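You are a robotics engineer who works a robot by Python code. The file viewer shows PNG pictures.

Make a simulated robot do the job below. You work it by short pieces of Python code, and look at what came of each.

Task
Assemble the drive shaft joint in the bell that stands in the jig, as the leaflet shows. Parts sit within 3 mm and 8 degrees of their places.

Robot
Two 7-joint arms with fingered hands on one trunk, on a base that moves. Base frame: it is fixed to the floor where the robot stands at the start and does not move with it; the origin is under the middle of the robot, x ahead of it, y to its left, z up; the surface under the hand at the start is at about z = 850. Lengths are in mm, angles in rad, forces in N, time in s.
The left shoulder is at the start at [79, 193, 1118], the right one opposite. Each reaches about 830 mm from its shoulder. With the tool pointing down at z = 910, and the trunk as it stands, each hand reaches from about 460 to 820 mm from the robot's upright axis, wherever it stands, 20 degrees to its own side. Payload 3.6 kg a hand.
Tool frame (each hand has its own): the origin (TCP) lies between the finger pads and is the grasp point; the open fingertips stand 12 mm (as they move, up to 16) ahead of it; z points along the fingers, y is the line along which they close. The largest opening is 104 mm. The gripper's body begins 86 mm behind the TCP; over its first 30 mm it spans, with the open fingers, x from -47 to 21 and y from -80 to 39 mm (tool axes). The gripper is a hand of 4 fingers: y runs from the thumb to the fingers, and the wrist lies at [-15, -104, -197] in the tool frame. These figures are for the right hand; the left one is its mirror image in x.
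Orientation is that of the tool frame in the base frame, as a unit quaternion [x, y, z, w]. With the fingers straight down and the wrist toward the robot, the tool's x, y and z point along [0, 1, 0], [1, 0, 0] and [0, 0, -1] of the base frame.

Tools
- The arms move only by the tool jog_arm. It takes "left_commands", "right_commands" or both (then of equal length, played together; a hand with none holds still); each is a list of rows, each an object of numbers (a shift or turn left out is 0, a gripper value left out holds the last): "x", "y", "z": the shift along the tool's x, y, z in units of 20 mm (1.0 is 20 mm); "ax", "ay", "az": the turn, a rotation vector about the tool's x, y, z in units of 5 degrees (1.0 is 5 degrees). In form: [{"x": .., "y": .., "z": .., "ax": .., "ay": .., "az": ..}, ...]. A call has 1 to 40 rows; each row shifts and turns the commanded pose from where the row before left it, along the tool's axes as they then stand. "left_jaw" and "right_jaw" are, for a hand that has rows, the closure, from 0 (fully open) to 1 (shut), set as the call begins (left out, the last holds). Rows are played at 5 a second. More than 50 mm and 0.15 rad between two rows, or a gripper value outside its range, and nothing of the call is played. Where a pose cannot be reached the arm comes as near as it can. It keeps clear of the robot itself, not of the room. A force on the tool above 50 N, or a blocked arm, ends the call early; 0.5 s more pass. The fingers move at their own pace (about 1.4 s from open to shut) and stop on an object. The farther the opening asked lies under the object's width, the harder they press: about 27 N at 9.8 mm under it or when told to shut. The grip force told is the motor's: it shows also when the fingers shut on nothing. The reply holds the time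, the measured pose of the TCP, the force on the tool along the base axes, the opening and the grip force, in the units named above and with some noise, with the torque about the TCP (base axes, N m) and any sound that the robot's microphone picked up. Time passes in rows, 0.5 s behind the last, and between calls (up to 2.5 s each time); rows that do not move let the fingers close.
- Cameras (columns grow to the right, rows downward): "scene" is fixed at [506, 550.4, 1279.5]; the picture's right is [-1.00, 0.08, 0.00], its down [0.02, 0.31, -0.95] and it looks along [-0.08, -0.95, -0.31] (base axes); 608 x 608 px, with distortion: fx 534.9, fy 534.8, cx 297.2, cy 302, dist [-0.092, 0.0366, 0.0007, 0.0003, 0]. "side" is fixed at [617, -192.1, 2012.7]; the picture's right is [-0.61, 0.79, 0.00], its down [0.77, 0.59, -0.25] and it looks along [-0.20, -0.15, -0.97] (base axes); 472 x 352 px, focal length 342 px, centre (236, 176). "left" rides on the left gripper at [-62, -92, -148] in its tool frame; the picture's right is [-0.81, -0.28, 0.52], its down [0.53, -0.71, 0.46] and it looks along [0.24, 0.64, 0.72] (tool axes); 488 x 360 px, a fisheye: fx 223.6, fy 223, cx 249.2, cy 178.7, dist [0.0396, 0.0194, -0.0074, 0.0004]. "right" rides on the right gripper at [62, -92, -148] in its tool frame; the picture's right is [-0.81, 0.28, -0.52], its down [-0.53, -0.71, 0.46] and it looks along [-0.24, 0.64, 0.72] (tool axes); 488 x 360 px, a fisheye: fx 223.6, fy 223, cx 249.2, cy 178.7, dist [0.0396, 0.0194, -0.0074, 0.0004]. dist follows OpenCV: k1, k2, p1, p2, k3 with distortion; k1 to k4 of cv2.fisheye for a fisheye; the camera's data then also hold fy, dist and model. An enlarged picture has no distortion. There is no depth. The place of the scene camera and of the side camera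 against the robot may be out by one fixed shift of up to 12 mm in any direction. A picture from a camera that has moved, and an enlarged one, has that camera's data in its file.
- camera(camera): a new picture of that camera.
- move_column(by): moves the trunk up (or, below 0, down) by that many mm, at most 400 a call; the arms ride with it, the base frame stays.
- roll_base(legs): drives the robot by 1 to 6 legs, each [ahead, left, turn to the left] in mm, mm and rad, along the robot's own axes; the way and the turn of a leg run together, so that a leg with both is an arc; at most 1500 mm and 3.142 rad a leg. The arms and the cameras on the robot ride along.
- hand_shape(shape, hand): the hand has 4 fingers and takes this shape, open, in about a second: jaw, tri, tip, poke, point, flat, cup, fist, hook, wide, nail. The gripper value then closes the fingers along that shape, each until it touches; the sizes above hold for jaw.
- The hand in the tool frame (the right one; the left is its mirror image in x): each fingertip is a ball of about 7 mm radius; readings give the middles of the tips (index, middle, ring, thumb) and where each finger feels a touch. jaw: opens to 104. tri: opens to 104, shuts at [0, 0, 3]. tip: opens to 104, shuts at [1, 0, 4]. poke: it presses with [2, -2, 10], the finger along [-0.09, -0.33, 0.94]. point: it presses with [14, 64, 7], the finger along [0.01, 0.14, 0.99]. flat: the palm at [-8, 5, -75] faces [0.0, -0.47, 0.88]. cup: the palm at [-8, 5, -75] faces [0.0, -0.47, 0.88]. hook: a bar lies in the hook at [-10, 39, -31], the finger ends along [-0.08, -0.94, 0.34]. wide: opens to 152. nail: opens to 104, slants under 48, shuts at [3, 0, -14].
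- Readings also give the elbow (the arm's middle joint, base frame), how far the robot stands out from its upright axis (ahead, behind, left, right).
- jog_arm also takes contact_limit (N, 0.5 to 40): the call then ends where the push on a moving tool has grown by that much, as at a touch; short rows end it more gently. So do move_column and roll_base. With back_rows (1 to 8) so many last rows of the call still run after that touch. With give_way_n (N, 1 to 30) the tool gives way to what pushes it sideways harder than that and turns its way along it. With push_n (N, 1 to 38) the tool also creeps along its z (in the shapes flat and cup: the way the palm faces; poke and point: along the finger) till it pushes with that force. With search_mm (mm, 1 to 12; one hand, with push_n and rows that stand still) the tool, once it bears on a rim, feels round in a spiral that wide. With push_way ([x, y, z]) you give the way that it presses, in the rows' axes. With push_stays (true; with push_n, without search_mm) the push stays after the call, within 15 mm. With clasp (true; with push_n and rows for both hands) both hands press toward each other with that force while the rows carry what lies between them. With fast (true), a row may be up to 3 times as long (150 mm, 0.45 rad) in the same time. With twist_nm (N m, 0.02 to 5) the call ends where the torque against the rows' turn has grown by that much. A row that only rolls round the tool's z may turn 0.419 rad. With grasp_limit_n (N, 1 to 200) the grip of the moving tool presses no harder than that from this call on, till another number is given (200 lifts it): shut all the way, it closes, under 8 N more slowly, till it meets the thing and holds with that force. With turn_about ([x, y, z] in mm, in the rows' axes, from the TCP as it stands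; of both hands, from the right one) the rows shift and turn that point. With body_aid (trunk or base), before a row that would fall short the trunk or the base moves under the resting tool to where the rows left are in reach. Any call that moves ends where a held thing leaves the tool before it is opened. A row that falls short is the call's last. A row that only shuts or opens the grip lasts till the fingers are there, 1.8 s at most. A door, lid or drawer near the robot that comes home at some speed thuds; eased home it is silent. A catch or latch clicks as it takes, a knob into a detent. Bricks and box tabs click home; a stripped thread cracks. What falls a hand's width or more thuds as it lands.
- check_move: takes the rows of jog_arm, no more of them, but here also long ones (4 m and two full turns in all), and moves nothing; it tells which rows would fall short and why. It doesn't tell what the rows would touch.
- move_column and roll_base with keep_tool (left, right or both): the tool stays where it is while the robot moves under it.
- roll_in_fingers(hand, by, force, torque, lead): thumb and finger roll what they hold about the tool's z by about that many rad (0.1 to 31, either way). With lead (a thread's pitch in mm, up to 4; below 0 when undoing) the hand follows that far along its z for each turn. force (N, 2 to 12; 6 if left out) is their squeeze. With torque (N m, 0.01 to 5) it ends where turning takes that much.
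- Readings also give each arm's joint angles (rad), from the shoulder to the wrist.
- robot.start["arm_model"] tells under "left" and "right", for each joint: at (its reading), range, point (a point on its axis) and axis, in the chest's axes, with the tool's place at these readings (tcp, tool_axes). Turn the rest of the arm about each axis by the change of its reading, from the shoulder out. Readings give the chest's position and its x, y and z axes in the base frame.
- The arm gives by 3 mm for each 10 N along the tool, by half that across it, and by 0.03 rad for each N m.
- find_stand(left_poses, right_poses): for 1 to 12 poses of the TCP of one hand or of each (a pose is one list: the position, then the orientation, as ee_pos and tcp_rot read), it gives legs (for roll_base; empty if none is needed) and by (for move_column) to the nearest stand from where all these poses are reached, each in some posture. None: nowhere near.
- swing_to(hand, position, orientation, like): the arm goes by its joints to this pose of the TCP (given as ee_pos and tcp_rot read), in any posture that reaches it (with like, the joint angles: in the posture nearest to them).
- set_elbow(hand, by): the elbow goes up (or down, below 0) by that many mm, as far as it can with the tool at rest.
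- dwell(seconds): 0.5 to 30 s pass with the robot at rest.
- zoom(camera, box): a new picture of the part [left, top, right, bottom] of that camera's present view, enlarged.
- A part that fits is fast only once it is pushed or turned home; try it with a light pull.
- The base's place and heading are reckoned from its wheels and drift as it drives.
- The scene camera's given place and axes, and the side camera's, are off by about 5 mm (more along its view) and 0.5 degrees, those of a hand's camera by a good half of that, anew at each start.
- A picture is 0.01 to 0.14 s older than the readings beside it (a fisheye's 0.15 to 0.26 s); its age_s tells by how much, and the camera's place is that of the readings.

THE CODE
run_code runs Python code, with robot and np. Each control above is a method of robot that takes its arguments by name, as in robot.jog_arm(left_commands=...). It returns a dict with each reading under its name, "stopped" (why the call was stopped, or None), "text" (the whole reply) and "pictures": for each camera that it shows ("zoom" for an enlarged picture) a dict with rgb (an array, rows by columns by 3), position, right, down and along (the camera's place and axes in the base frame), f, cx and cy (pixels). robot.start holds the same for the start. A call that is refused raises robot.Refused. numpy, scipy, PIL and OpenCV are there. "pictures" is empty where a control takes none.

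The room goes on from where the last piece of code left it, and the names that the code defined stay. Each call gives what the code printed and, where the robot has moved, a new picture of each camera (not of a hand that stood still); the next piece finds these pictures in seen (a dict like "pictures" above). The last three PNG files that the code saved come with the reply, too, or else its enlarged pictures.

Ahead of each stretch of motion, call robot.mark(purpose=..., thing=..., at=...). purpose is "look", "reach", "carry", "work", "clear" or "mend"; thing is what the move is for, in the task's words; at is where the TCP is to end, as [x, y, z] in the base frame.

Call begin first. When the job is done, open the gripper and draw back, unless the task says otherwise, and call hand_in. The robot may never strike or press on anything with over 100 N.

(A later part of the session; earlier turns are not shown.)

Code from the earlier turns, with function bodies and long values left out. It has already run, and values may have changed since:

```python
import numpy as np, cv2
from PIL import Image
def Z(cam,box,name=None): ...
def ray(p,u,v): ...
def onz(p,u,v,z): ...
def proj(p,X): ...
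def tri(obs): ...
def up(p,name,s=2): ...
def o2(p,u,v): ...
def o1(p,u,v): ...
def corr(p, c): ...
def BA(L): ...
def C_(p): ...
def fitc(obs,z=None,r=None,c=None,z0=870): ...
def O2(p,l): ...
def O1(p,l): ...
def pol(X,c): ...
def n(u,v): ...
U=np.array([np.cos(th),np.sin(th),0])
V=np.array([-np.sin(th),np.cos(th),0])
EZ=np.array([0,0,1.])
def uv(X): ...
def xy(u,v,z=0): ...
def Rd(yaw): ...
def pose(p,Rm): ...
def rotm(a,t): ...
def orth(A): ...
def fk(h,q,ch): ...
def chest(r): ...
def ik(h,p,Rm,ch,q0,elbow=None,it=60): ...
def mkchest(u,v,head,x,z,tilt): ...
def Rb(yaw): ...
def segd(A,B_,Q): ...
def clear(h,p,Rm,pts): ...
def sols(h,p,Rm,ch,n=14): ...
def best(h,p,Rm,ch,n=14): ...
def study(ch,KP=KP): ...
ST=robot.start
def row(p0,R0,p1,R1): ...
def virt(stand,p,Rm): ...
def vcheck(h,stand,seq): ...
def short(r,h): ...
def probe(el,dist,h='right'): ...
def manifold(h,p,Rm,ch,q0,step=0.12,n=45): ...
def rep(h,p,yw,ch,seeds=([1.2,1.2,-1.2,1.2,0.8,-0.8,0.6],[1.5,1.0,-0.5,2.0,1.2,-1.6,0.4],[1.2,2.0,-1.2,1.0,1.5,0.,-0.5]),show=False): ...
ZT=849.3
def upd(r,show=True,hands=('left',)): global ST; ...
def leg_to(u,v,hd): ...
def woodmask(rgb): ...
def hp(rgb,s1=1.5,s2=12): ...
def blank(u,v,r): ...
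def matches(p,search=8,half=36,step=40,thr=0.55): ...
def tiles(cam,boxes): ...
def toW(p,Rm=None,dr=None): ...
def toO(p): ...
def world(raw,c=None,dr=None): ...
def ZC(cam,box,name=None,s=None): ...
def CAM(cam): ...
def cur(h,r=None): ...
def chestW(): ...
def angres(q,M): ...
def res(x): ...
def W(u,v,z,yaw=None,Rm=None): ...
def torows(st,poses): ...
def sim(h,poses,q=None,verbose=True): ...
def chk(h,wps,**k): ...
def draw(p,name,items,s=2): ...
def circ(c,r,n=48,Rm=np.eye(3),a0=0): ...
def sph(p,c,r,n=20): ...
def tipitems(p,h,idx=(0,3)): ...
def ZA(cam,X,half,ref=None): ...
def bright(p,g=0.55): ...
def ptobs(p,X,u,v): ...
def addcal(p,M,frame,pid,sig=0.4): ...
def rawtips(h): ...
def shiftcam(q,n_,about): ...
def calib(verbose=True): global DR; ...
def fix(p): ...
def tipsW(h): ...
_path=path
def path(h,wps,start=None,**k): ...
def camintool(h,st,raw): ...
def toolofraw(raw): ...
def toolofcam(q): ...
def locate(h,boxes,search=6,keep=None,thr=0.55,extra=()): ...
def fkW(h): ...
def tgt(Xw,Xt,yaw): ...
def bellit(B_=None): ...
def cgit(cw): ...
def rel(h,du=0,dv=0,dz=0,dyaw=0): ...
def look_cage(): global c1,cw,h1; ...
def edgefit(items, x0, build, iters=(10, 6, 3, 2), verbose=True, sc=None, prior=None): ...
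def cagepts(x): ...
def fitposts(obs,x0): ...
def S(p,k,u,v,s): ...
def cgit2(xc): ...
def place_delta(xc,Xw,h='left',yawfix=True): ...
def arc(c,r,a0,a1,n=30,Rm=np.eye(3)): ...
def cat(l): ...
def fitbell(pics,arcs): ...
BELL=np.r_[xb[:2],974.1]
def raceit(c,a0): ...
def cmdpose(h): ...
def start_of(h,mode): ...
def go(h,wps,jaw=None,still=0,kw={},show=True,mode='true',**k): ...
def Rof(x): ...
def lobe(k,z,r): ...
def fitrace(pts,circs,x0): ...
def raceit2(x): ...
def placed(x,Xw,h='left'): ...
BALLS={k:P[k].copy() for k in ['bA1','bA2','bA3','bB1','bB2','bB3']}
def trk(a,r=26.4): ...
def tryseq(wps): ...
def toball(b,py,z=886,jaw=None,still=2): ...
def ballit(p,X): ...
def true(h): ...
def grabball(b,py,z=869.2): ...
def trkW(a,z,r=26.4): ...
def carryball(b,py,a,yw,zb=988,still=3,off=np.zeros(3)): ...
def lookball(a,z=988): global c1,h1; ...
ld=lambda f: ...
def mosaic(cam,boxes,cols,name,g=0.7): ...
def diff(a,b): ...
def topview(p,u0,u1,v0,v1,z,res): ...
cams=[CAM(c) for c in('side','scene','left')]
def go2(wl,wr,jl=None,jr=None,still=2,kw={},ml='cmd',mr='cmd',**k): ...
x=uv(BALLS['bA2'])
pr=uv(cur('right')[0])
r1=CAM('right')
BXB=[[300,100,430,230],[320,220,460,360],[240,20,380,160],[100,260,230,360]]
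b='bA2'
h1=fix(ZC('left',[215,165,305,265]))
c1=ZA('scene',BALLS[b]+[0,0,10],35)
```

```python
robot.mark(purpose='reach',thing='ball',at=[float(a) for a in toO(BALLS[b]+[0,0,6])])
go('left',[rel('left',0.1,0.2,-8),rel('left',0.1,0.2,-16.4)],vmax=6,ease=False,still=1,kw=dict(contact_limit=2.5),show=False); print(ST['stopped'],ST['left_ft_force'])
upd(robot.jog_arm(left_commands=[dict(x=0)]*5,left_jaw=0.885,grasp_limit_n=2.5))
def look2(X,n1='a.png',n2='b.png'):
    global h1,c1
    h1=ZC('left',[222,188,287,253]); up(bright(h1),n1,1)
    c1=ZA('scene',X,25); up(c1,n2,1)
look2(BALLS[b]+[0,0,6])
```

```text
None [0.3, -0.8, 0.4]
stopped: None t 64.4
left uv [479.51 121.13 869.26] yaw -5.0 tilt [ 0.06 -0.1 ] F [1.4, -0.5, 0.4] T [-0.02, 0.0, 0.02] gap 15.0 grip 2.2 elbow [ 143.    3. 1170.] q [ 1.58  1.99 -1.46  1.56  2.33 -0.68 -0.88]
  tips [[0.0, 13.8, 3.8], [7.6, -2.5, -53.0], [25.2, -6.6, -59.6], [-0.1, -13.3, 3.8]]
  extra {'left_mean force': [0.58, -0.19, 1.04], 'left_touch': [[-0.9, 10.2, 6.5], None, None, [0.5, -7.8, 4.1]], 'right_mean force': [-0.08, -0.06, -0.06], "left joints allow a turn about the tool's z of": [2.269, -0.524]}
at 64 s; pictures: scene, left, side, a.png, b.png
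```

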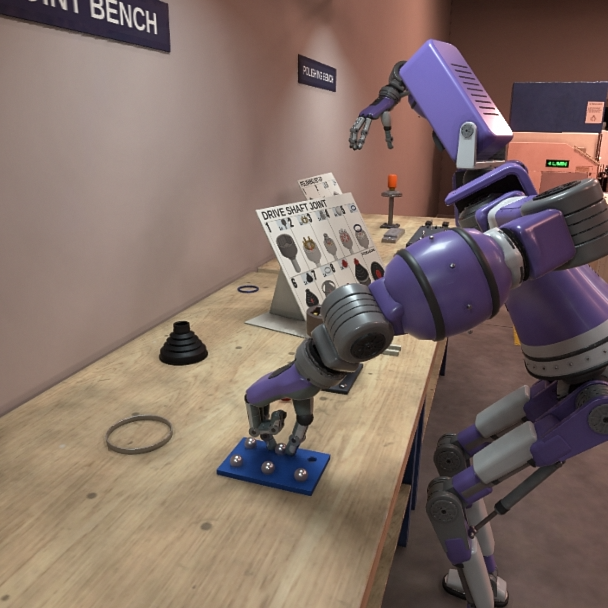

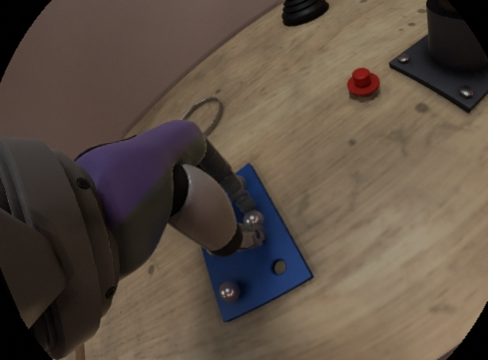

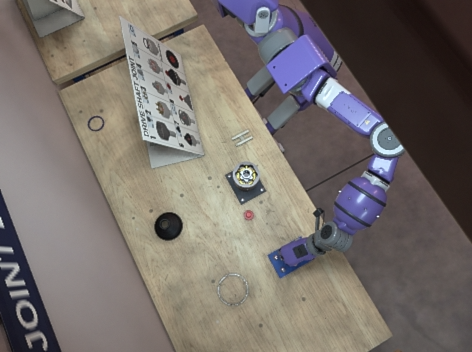

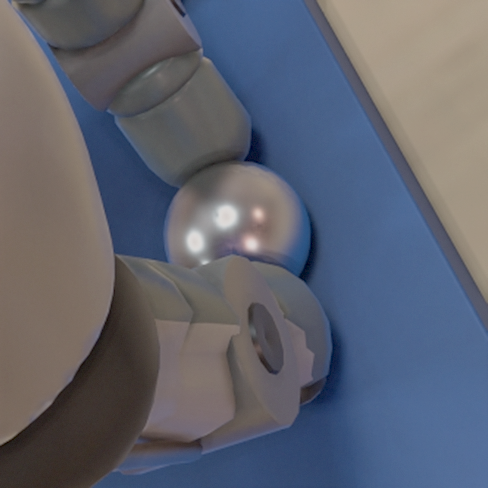

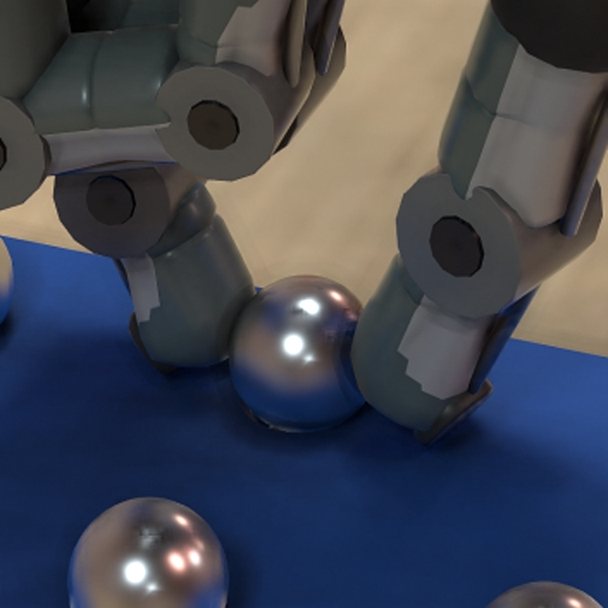

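```python
robot.mark(purpose='carry',thing='ball',at=[float(c) for c in toO(trkW(270,987))])
upd(robot.jog_arm(left_commands=[dict(z=-0.06)]*2+[dict(x=0)]*4))
look2(BALLS[b]+[0,0,6])
```

```text
stopped: None t 65.7
left uv [478.46 121.56 871.66] yaw -5.0 tilt [-0.1  -0.06] F [-0.9, 0.5, 0.7] T [0.0, 0.03, -0.01] gap 14.9 grip 2.5 elbow [ 142.    6. 1171.] q [ 1.58  1.99 -1.46  1.56  2.33 -0.69 -0.88]
  tips [[0.0, 13.8, 3.8], [7.6, -2.5, -53.0], [25.2, -6.6, -59.6], [-0.1, -15.5, 2.6]]
  extra {'left_mean force': [0.16, 0.01, -0.34], 'left_touch': [[-0.2, 8.4, 4.4], None, None, [-0.3, -8.6, 4.0]], 'right_mean force': [0.0, 0.18, 0.06], "left joints allow a turn about the tool's z of": [2.269, -0.524]}
at 66 s; pictures: scene, side, a.png, b.png
```

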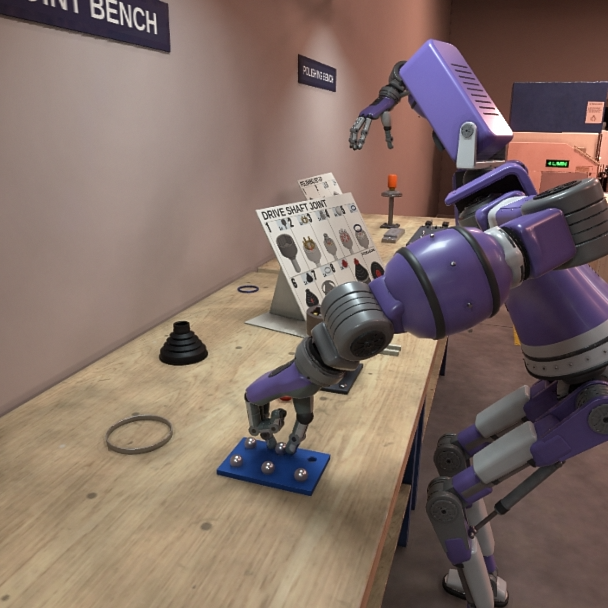

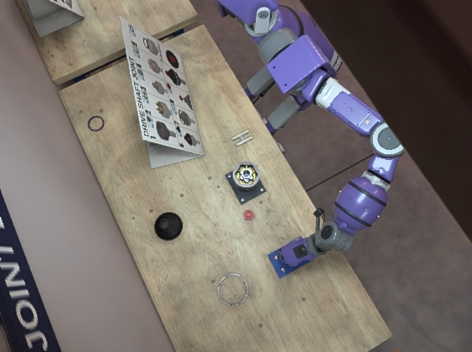

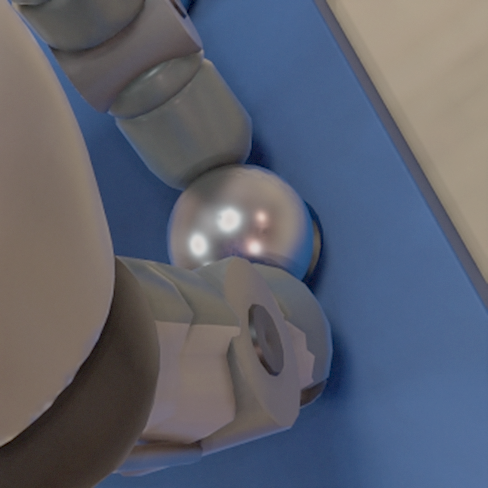

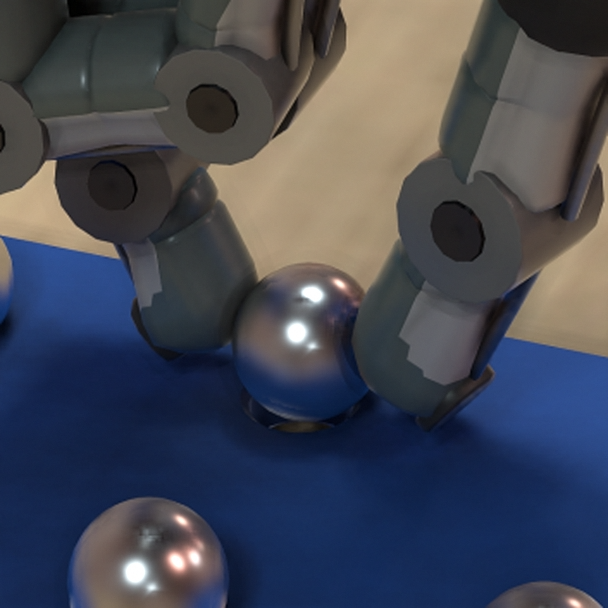

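```python
old=h1
upd(robot.jog_arm(left_commands=[dict(z=-0.12)]*3+[dict(x=0)]*2))
h1=ZC('left',[222,188,287,253])
Image.fromarray(np.hstack([bright(old)['rgb'],bright(h1)['rgb']])).save('a.png')
```

```text
stopped: None t 66.8
left uv [479.03 120.71 879.86] yaw -5.0 tilt [-0.1  -0.06] F [0.4, -0.6, 0.5] T [0.02, -0.02, 0.05] gap 14.9 grip 2.5 elbow [ 143.    4. 1174.] q [ 1.57  2.   -1.44  1.56  2.32 -0.7  -0.86]
  tips [[0.0, 13.8, 3.8], [7.6, -2.5, -53.0], [25.2, -6.6, -59.6], [-0.1, -15.5, 2.6]]
  extra {'left_mean force': [0.16, -0.59, -0.81], 'left_touch': [[0.6, 7.6, 4.8], None, None, [0.1, -7.8, 4.1]], 'right_mean force': [-0.13, -0.1, 0.23], "left joints allow a turn about the tool's z of": [2.269, -0.524]}
at 67 s; pictures: scene, left, side, a.png
```

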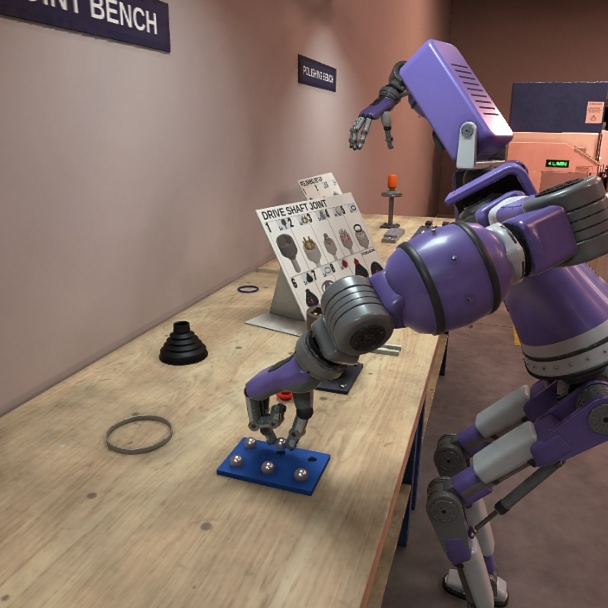

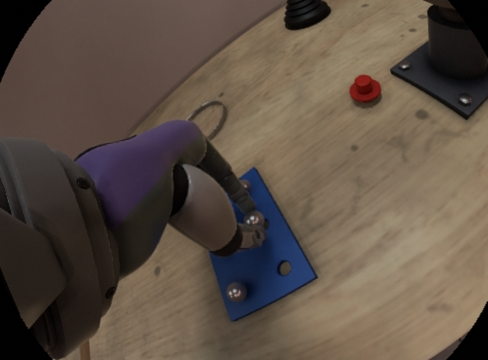

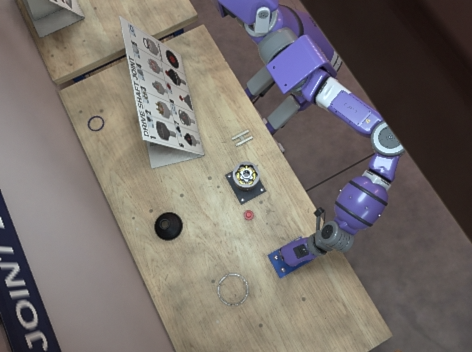

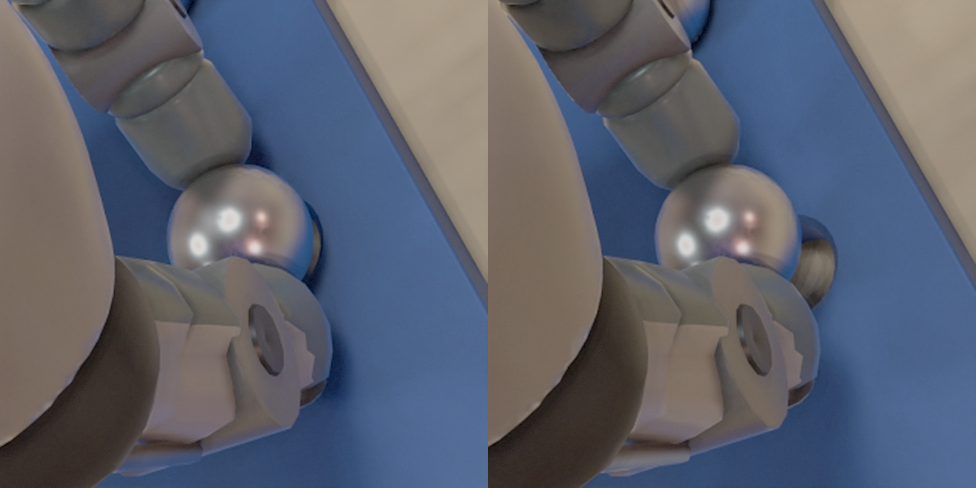

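```python
BALL_T=np.array([0,-0.2,6.2])
def carryball(b,py,a,yw,zb=986,still=3,off=np.zeros(3),first=True):
    x=uv(BALLS[b]); t=trk(a); tg=tgt(trkW(a,zb)+off,BALL_T,yw)
    wp=[W(x[0],x[1]-2,905,py),W(x[0]+(t[0]-x[0])*.3,x[1]+(t[1]-x[1])*.3,985,py+(yw-py)*.35),(tg[0]+xy(0,10,22),Rb(yw+(py-yw)*0.04)),tg]
    sim('left',_path('left',wp,start=cur('left'))[1])
    robot.mark(purpose='carry',thing='ball',at=[float(c) for c in toO(trkW(a,987))])
    go('left',wp,mode='cmd',still=still,vmax=28,wmax=5)
carryball('bA2',-5,90,-10)
BXR=[[290,60,440,200],[330,180,460,330],[250,280,420,360],[130,260,270,360]]
locate('left',BXR)
lookball(90,986); pT,RT=true('left'); print('ball by tool',uv(pT+RT@BALL_T),'track',trk(90))
```

```text
sim err 0.0 min leaflet clearance 197 lowest elbow 1180.0 end elbow [ 118.  -67. 1294.] [ 1.22  2.38 -0.81  2.41  2.03 -0.51 -0.  ]
stopped: None t 70.1
left uv [ 486.5  -122.65  992.36] yaw -9.9 tilt [ 0.11 -0.2 ] F [-0.8, -0.4, 0.6] T [-0.01, 0.01, 0.02] gap 14.9 grip 2.6 elbow [ 109.  -61. 1287.] q [ 1.25  2.36 -0.82  2.41  1.99 -0.54  0.04]
  tips [[0.0, 13.8, 3.8], [7.6, -2.5, -53.0], [25.2, -6.6, -59.6], [-0.1, -15.5, 2.6]]
  extra {'left_mean force': [0.2, -0.1, -0.42], 'left_touch': [[0.2, 8.4, 4.6], None, None, [0.0, -8.3, 3.5]], 'right_mean force': [-0.46, 0.45, 0.07], "left joints allow a turn about the tool's z of": [2.094, -0.175]}
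locate [128, 24, 59, 225] shift uv [ 0.11 -1.14  0.42] rot [-0.07  0.04  0.04] rms [0.21, 0.14, 0.3, 0.33] true tcp [ 485.24 -121.88  991.7 ] fk [ 486.4  -121.68  991.88]
ball by tool [ 485.05 -121.86  985.5 ] track (np.float64(487.3356845875737), np.float64(-120.37860096102915))
at 70 s; pictures: scene, left, side, a.png, b.png
```

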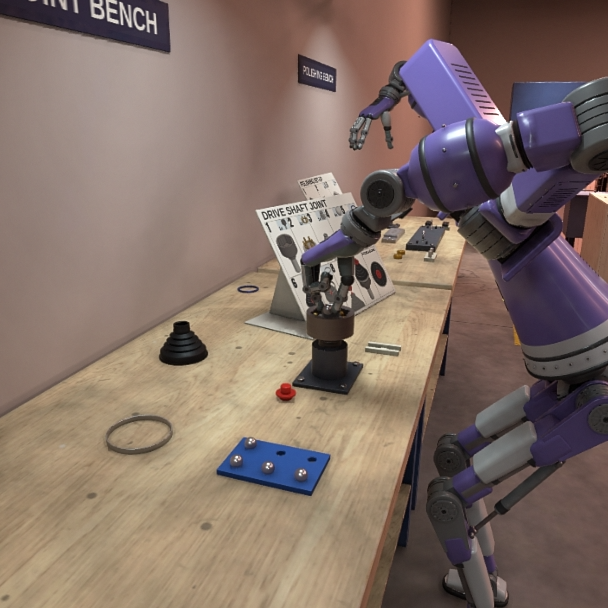

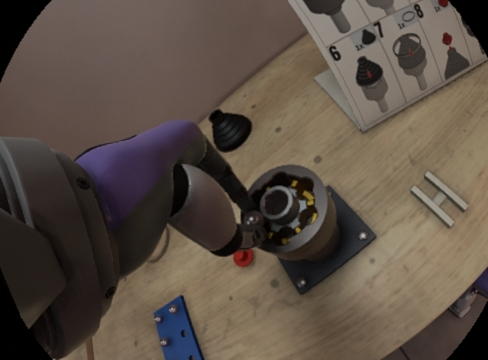

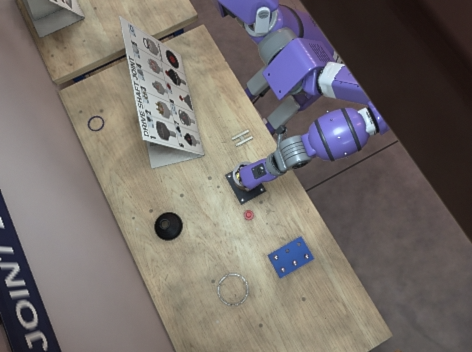

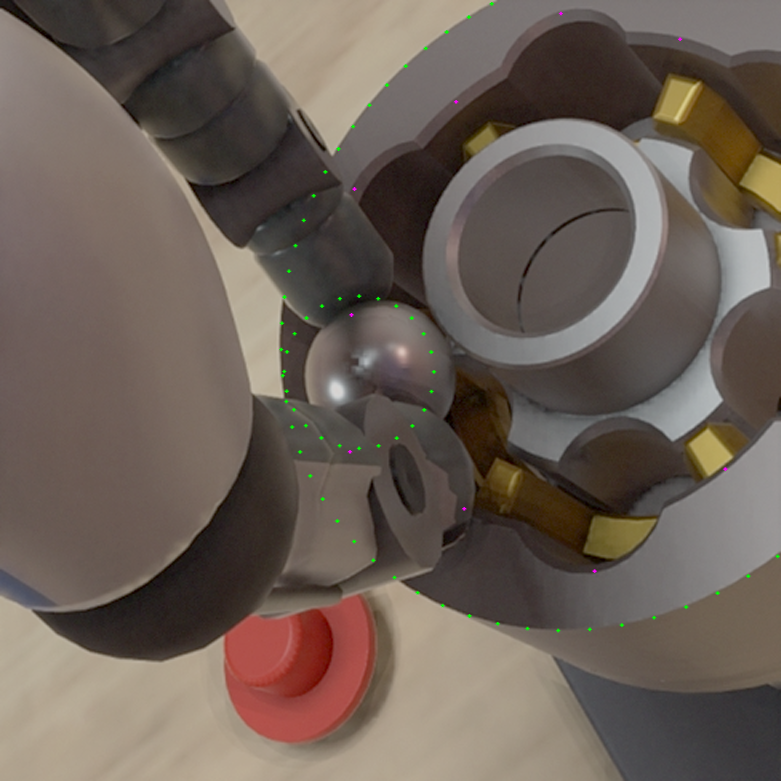

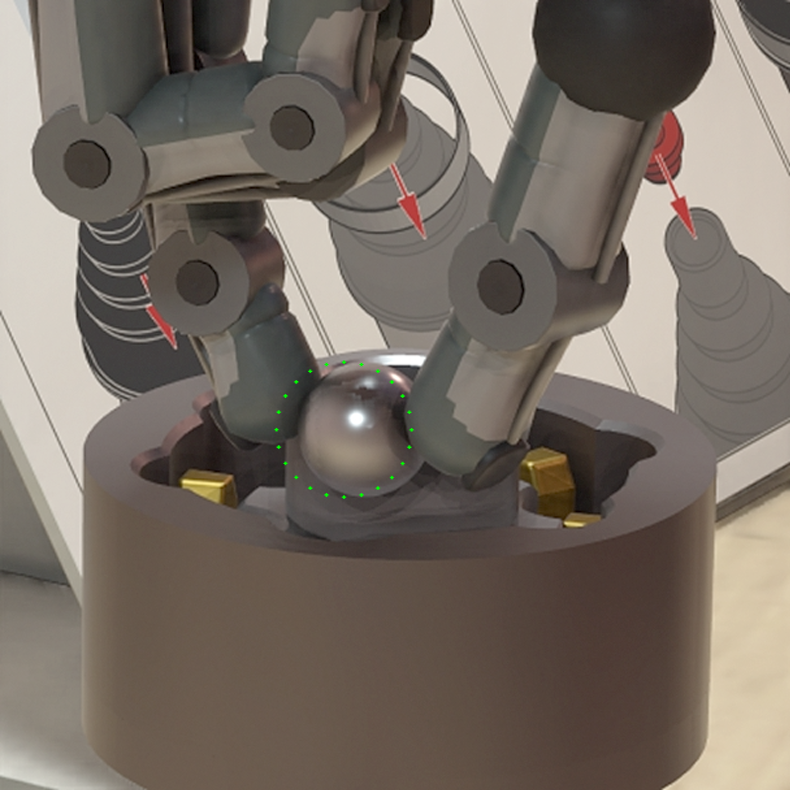

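```python
def dropball(a,zb=981.8):
    pT,RT=true('left'); d=trkW(a,zb)-(pT+RT@BALL_T); pc,Rc_=cmdpose('left'); print('corr',uv(d))
    poses=[(pT+d*[.7,.7,.3],Rc_),(pT+d*[1,1,.7],Rc_),(pT+d,Rc_)]
    upd(robot.jog_arm(left_commands=torows((pT,Rc_),poses),contact_limit=3),show=False); print(ST['stopped'],ST['left_finger_gap'],ST['left_grasp_force'])
    if ST['stopped'] is None:
        robot.mark(purpose='clear',thing='ball',at=[float(c) for c in toO(trkW(a,1010))])
        upd(robot.jog_arm(left_commands=[dict(x=0)]*2,left_jaw=0.72))
dropball(90)
h1=ZC('left',[205,170,305,270]); up(bright(h1),'a.png',1)
c1=ZA('scene',BELL+[0,0,0],30); up(bright(c1,.7),'b.png',1)
```

```text
corr [ 2.28  1.48 -3.7 ]
None 14.9 2.5
stopped: None t 72.5
left uv [ 488.66 -119.03  988.46] yaw -9.9 tilt [ 0.11 -0.2 ] F [-0.4, -0.1, -0.4] T [-0.01, -0.02, -0.01] gap 29.6 grip 0.0 elbow [ 115.  -57. 1285.] q [ 1.25  2.35 -0.83  2.4   1.98 -0.53  0.03]
  tips [[-0.7, 21.4, 4.1], [8.1, -4.0, -49.2], [24.8, -6.8, -56.0], [-0.2, -22.1, 3.0]]
  extra {'left_mean force': [0.08, -0.2, -0.09], 'right_mean force': [-0.06, 0.05, -0.14], "left joints allow a turn about the tool's z of": [2.094, -0.175]}
at 73 s; pictures: scene, left, side, a.png, b.png
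```

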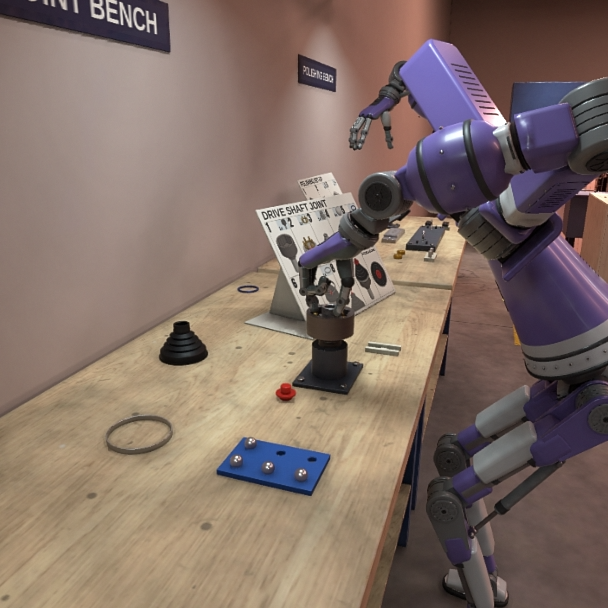

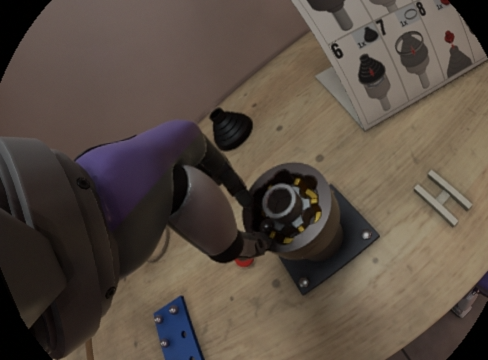

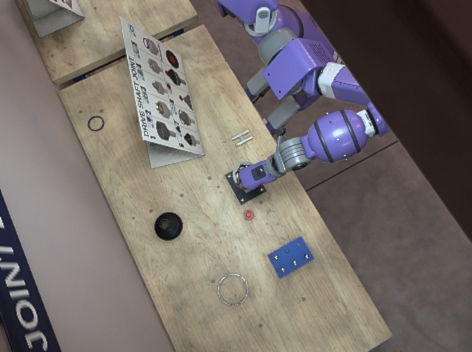

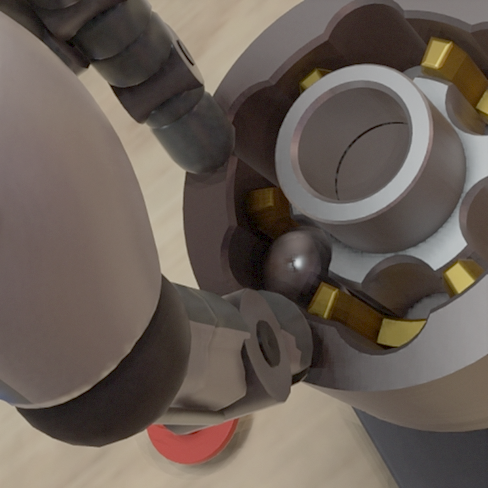

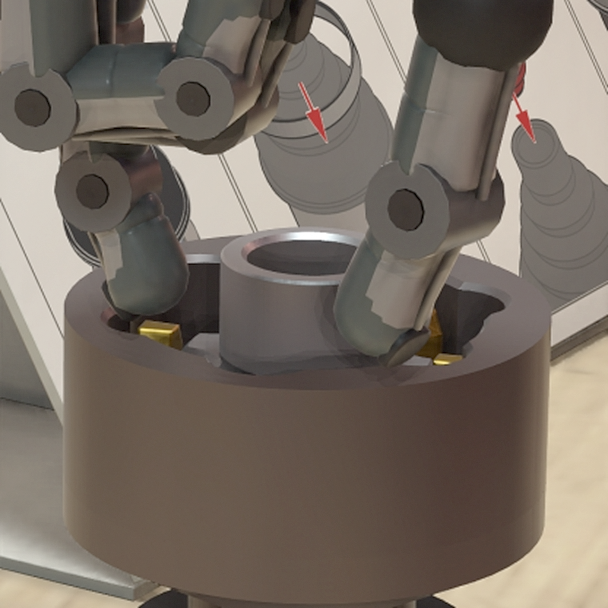

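```python
BXB=[[300,100,430,230],[320,220,460,360],[240,20,380,160],[100,260,230,360]]
def grabball(b,py,z=869.0):
    locate('left',BXB)
    pT,RT=true('left'); pc,Rc_=cmdpose('left')
    g=np.r_[BALLS[b][:2],z]-RT[:,1]*0.3; d=g-pT; print('corr',uv(d))
    if np.hypot(*d[:2])>4: print('large offset'); return False
    poses=[(pT+d*[.7,.7,.3],Rc_),(pT+d*[1,1,.62],Rc_),(pT+d*[1,1,.88],Rc_),(pT+d,Rc_)]
    upd(robot.jog_arm(left_commands=torows((pT,Rc_),poses),contact_limit=2.5),show=False); print(ST['stopped'],ST['left_ft_force'])
    r=upd(robot.jog_arm(left_commands=[dict(x=0)]*4,left_jaw=0.885,grasp_limit_n=2.5))
    t=r.get('left_touch')
    return bool(t and t[0] and t[3] and abs(t[0][0]-t[3][0])<2.5 and t[0][1]-t[3][1]>15 and r['left_grasp_force']>1.5)
def lift8(a):
    robot.mark(purpose='carry',thing='ball',at=[float(c) for c in toO(trkW(a,987))])
def carryball(b,py,a,yw,zb=985,still=2,off=xy(1.5,1.0,0)):
    x=uv(BALLS[b]); t=trk(a); tg=tgt(trkW(a,zb)+off,BALL_T,yw)
    p0,R0=start_of('left','cmd'); up_=[(p0+[0,0,z],R0) for z in (3,9,19)]
    wp=[(p0+xy(0,-2,45),Rb(py)),W(x[0]+(t[0]-x[0])*.3,x[1]+(t[1]-x[1])*.3,985,py+(yw-py)*.35),(tg[0]+xy(0,10,22),Rb(yw+(py-yw)*0.04)),tg]
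    st,po=_path('left',wp,start=up_[-1],vmax=30,wmax=5.5); po=up_+po; sim('left',po)
    rows=torows((p0,R0),po)+[dict(x=0)]*still
    c=short(robot.check_move(left_commands=rows),'left'); print(len(rows),c)
    if c!='ok': return False
    robot.mark(purpose='carry',thing='ball',at=[float(c) for c in toO(trkW(a,987))])
    r=upd(robot.jog_arm(left_commands=rows)); return r['stopped'] is None
toball('bA1',-30,z=884)
ok=grabball('bA1',-30); print(ok)
look2(BALLS['bA1']+[0,0,6])
```

```text
sim err 0.0 min leaflet clearance 203 lowest elbow 1139.0 end elbow [ 214.   15. 1139.] [ 1.51  1.75 -1.24  1.21  2.41 -1.1  -1.3 ]
stopped: None t 75.0
left uv [524.71 120.25 884.06] yaw -29.9 tilt [-0.22 -0.07] F [0.0, -0.3, -0.4] T [-0.05, 0.0, -0.01] gap 29.4 grip 0.0 elbow [ 209.   18. 1142.] q [ 1.51  1.74 -1.24  1.2   2.4  -1.1  -1.29]
  tips [[-0.7, 21.4, 4.1], [8.1, -4.0, -49.2], [24.5, -6.9, -55.5], [-0.2, -22.1, 3.0]]
  extra {'left_mean force': [0.3, 0.29, -0.14], 'right_mean force': [-0.29, -0.04, -0.44], "left joints allow a turn about the tool's z of": [0.873, -0.873]}
locate [39, 8, 273, 66] shift uv [-0.61 -0.15 -0.15] rot [-0.19  0.02 -0.  ] rms [0.13, 0.26, 0.15, 0.12] true tcp [522.66 120.64 884.42] fk [523.98 120.76 883.77]
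corr [  0.31   0.53 -15.42]
None [0.2, -0.9, 0.1]
stopped: None t 78.0
left uv [523.61 121.3  869.76] yaw -29.9 tilt [-0.14  0.07] F [2.0, -2.9, 1.4] T [-0.04, -0.03, -0.02] gap 15.3 grip 2.8 elbow [ 210.   19. 1137.] q [ 1.5   1.73 -1.27  1.19  2.43 -1.07 -1.32]
  tips [[-0.1, 12.7, 2.9], [7.6, -2.8, -52.7], [25.0, -5.7, -58.6], [1.0, -14.9, 2.4]]
  extra {'left_mean force': [0.85, -1.1, 0.58], 'left_touch': [[-0.4, 8.5, 4.7], None, None, [0.1, -8.1, 4.7]], 'right_mean force': [0.23, 0.2, -0.13], "left joints allow a turn about the tool's z of": [0.873, -0.873]}
True
at 78 s; pictures: scene, left, side, a.png, b.png
```

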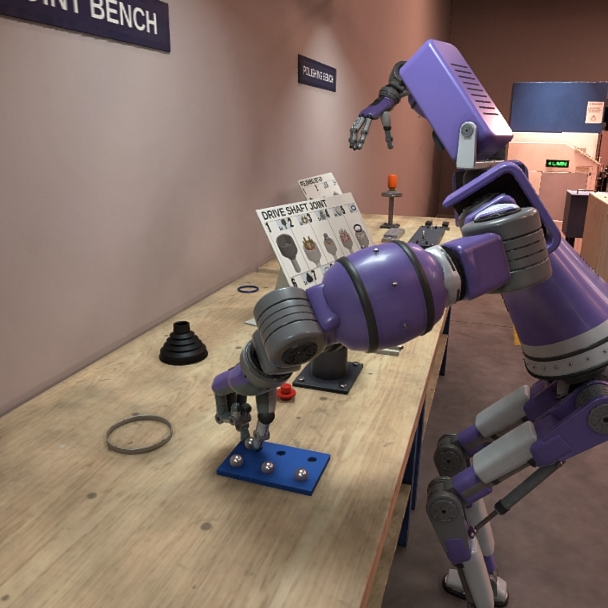

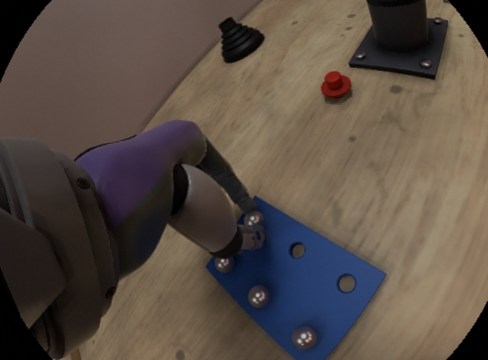

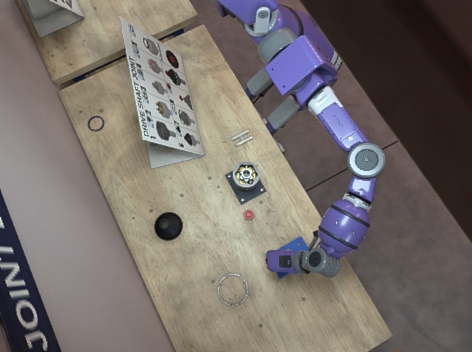

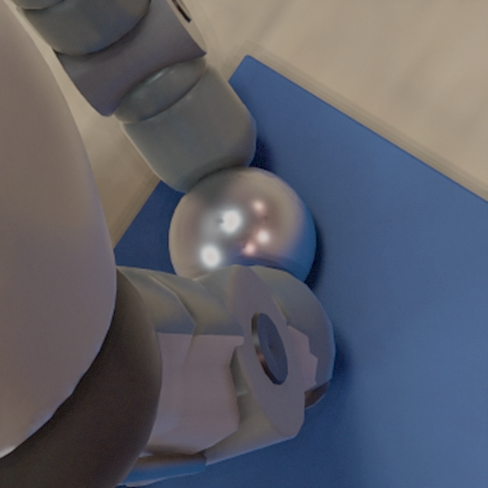

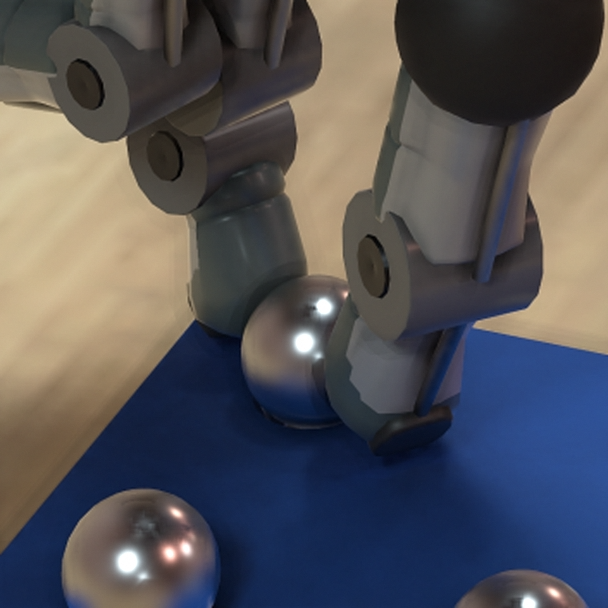

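```python
ok=carryball('bA1',-30,330,-112); print(ok)
if ok:
    BXS=[[280,20,400,140],[300,250,420,360],[130,260,270,360],[200,10,330,120]]
    locate('left',BXS)
    lookball(330,985); pT,RT=true('left'); print('ball by tool',uv(pT+RT@BALL_T),'track',trk(330))
```

```text
sim err 0.0 min leaflet clearance 141 lowest elbow 1103.0 end elbow [ 299.    9. 1103.] [ 1.65  1.43 -0.81  1.84  2.25 -1.81 -1.39]
23 ok
stopped: stopped in row 5 (left hand): the held thing left the tool; the commanded pose is now the measured one t 79.3
left uv [524.2  121.98 889.16] yaw -29.8 tilt [-0.14  0.07] F [0.6, -0.3, 0.1] T [0.02, 0.0, 0.03] gap 9.7 grip 0.1 elbow [ 206.   20. 1141.] q [ 1.5   1.75 -1.22  1.21  2.39 -1.11 -1.28]
  tips [[-0.8, 11.9, 4.2], [9.1, -4.0, -47.3], [24.4, -7.5, -55.7], [-0.3, -13.8, 3.4]]
  extra {"left joints allow a turn about the tool's z of": [0.873, -0.873], 'stopped in row 5 (left hand)': 'the held thing left the tool; the commanded pose is now the measured one'}
False
at 79 s; pictures: scene, left, side
```

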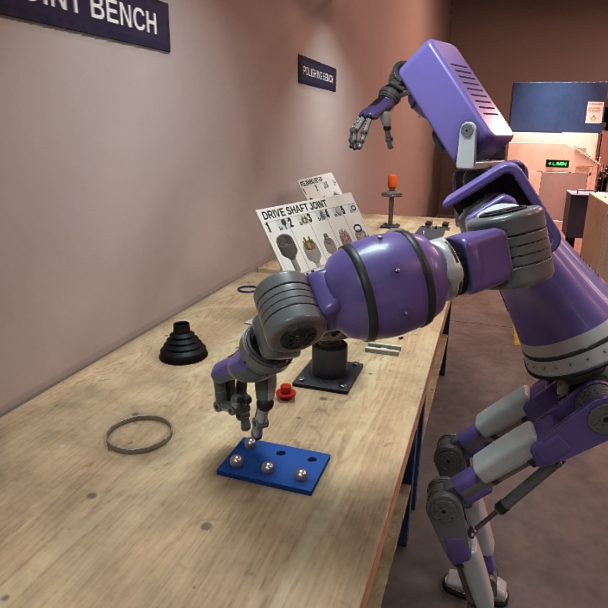

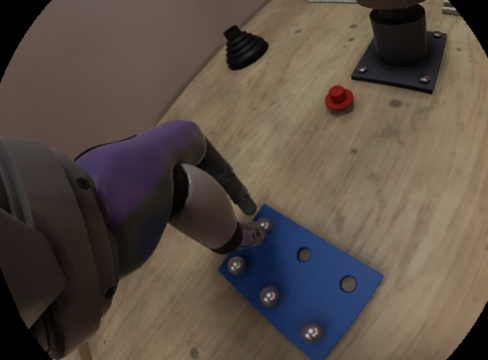

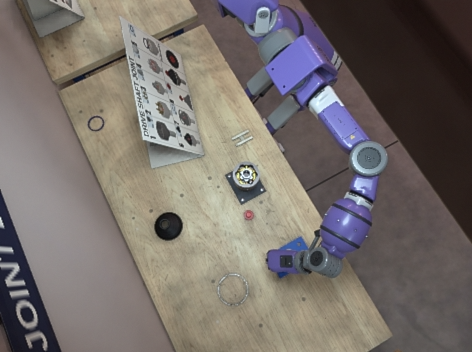

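```python
b='bA1'
robot.mark(purpose='mend',thing='ball',at=[float(a) for a in toO(BALLS[b]+[0,0,5])])
c1=ZA('scene',BALLS[b]+[0,0,6],25); draw(c1,'b.png',ballit(c1,BALLS[b]),1)
locate('left',BXB)
pT,RT=true('left'); pc,Rc_=cmdpose('left'); print(uv(pc))
g=np.r_[BALLS[b][:2],872]+RT[:,1]*0.1; d=g-pT; print(uv(d))
Rg=Rb(-30)
poses=[(pT+d*[.3,.3,0.0],Rg),(pT+d*[.7,.7,.1],Rg),(pT+d*[1,1,.35],Rg),(pT+d*[1,1,.7],Rg),(g,Rg)]+[(g-[0,0,z],Rg) for z in (1.5,2.7,3.7,4.5,5.3,6.1,6.9)]
upd(robot.jog_arm(left_commands=torows((pT,Rc_),poses),left_jaw=0.72,contact_limit=2.0))
locate('left',BXB); print(uv(cmdpose('left')[0]))
c1=ZA('scene',BALLS[b]+[0,0,6],28); draw(c1,'a.png',ballit(c1,BALLS[b])+tipitems(c1,'left'),1.2)
```

```text
locate [40, 8, 254, 68] shift uv [-0.92 -0.78  2.72] rot [ 0.04  0.06 -0.13] rms [0.17, 0.28, 0.15, 0.12] true tcp [521.09 120.97 890.95] fk [523.75 121.53 887.63]
[523.74 121.13 888.62]
[  2.23   0.01 -18.95]
stopped: stopped in row 8 (left hand): the force on the tool changed by as much as was asked; the commanded pose now lies on the row's line, as far along as the tool got t 81.5
left uv [525.84 120.4  868.76] yaw -29.8 tilt [-0.14  0.07] F [0.5, -1.2, 0.1] T [0.0, -0.01, 0.01] gap 26.8 grip 0.0 elbow [ 212.   20. 1138.] q [ 1.49  1.73 -1.26  1.19  2.43 -1.07 -1.32]
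  tips [[0.3, 21.5, 3.3], [9.1, -3.1, -46.7], [24.4, -7.5, -55.7], [0.0, -21.9, 2.7]]
  extra {'left_touch': [[-2.6, 23.1, 13.1], None, None, None], "left joints allow a turn about the tool's z of": [0.873, -0.873], 'stopped in row 8 (left hand)': "the force on the tool changed by as much as was asked; the commanded pose now lies on the row's line, as far along as the tool got"}
locate [33, 7, 230, 61] shift uv [ 0.84 -0.71 -0.19] rot [-0.07  0.06 -0.04] rms [0.16, 0.28, 0.16, 0.12] true tcp [524.55 120.76 869.2 ] fk [526.52 120.57 869.51]
[525.76 121.12 868.86]
at 81 s; pictures: scene, left, side, b.png, a.png
```

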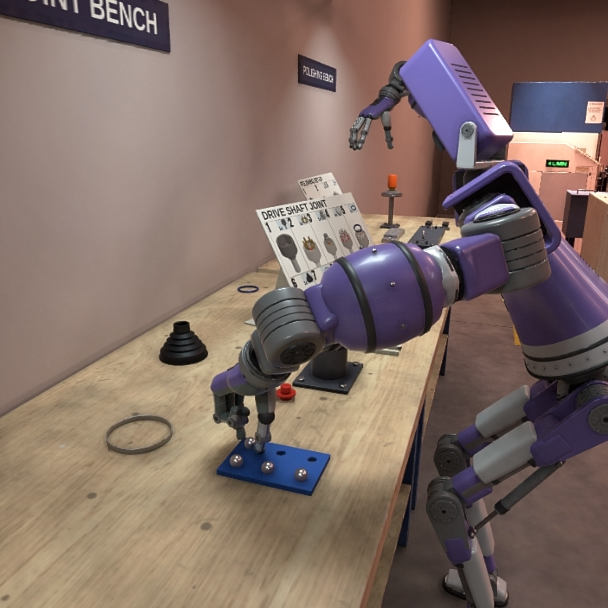

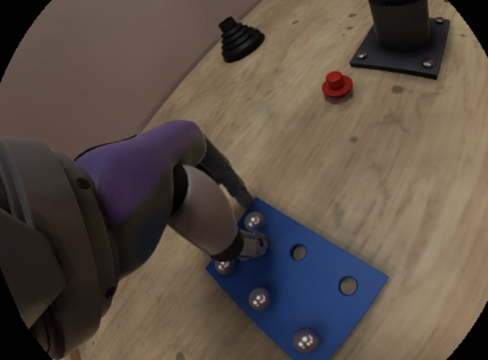

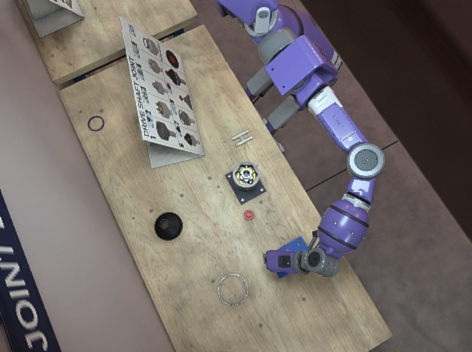

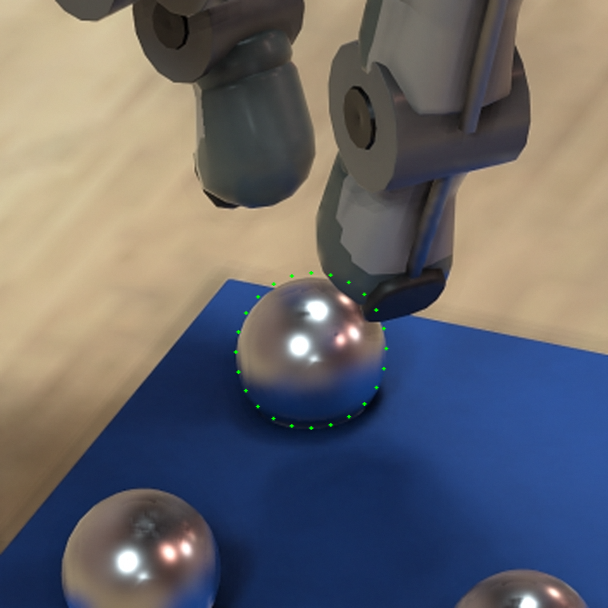

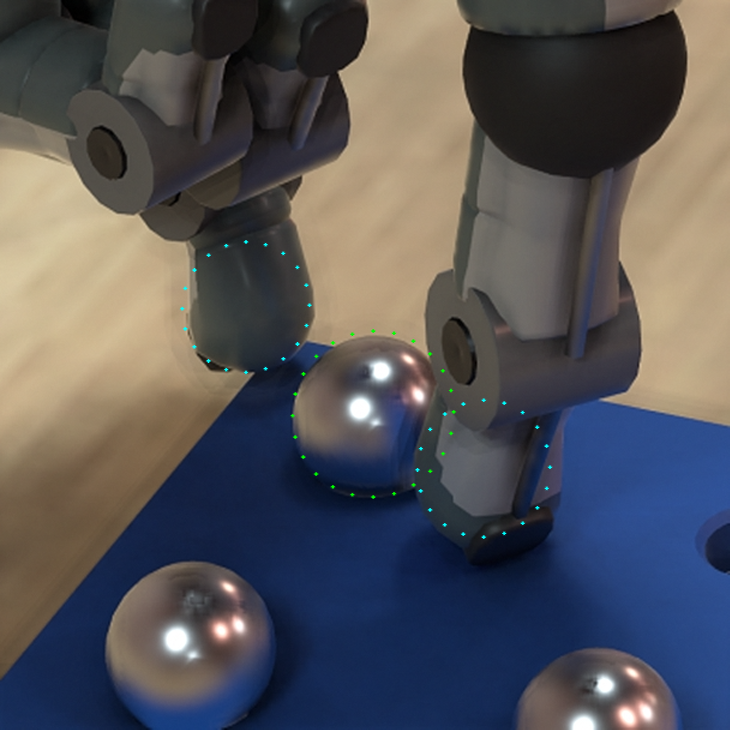

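```python
pT,RT=true('left'); pc,Rc_=cmdpose('left'); d=np.r_[BALLS[b][:2],870.3]-pT; print(uv(d))
poses=[(pT+d*[.3,.3,1],Rc_),(pT+d,Rc_),(pT+d,Rc_),(pT+d-[0,0,0.6],Rc_)]
upd(robot.jog_arm(left_commands=torows((pT,Rc_),poses),left_jaw=0.80),show=False); print(ST['left_finger_gap'],ST['left_ft_force'])
def closeball():
    r=upd(robot.jog_arm(left_commands=[dict(x=0)]*4,left_jaw=0.885,grasp_limit_n=2.8)); return r
def testlift():
    r=upd(robot.jog_arm(left_commands=[dict(z=-0.04),dict(z=-0.04),dict(z=-0.06)]+[dict(x=0)]*2))
    t=r.get('left_touch')
    return bool(r['stopped'] is None and t and t[0] and t[3] and abs(t[0][0]-t[3][0])<2.5 and t[0][1]-t[3][1]>14.5 and r['left_grasp_force']>1.5)
closeball(); old=ZC('left',[222,188,287,253])
print(testlift())
look2(BALLS[b]+[0,0,6]); Image.fromarray(np.hstack([bright(old)['rgb'],bright(h1)['rgb']])).save('a.png')
```

```text
[-1.32  0.27  1.1 ]
21.2 [0.0, -1.3, -0.6]
stopped: None t 84.4
left uv [525.37 120.74 869.76] yaw -29.8 tilt [-0.18  0.18] F [0.4, -0.7, 0.4] T [-0.01, -0.02, 0.01] gap 13.1 grip 2.7 elbow [ 212.   19. 1138.] q [ 1.48  1.73 -1.26  1.2   2.43 -1.07 -1.32]
  tips [[-1.4, 13.5, 3.8], [9.3, -3.4, -51.7], [24.9, -5.9, -59.8], [0.4, -13.9, 1.4]]
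  extra {'left_mean force': [0.31, -0.39, 0.26], 'left_touch': [[0.3, 8.4, 6.1], None, None, [0.5, -8.6, 5.1]], 'right_mean force': [0.03, 0.0, -0.03], "left joints allow a turn about the tool's z of": [0.873, -0.873]}
stopped: None t 85.9
left uv [524.65 120.65 871.96] yaw -29.8 tilt [-0.18  0.18] F [1.0, -1.1, 0.9] T [-0.04, -0.02, 0.01] gap 11.8 grip 1.4 elbow [ 212.   20. 1137.] q [ 1.49  1.74 -1.25  1.2   2.42 -1.08 -1.32]
  tips [[-0.9, 12.3, 4.2], [9.3, -3.4, -51.7], [25.2, -5.5, -61.1], [-0.5, -14.4, 3.1]]
  extra {'left_mean force': [0.67, -0.38, 1.24], 'left_touch': [[-0.1, 7.2, 5.6], None, None, [-0.9, -7.8, 6.3]], 'right_mean force': [-0.08, 0.06, 0.07], "left joints allow a turn about the tool's z of": [0.873, -0.873]}
False
at 86 s; pictures: scene, left, side, b.png, a.png
```

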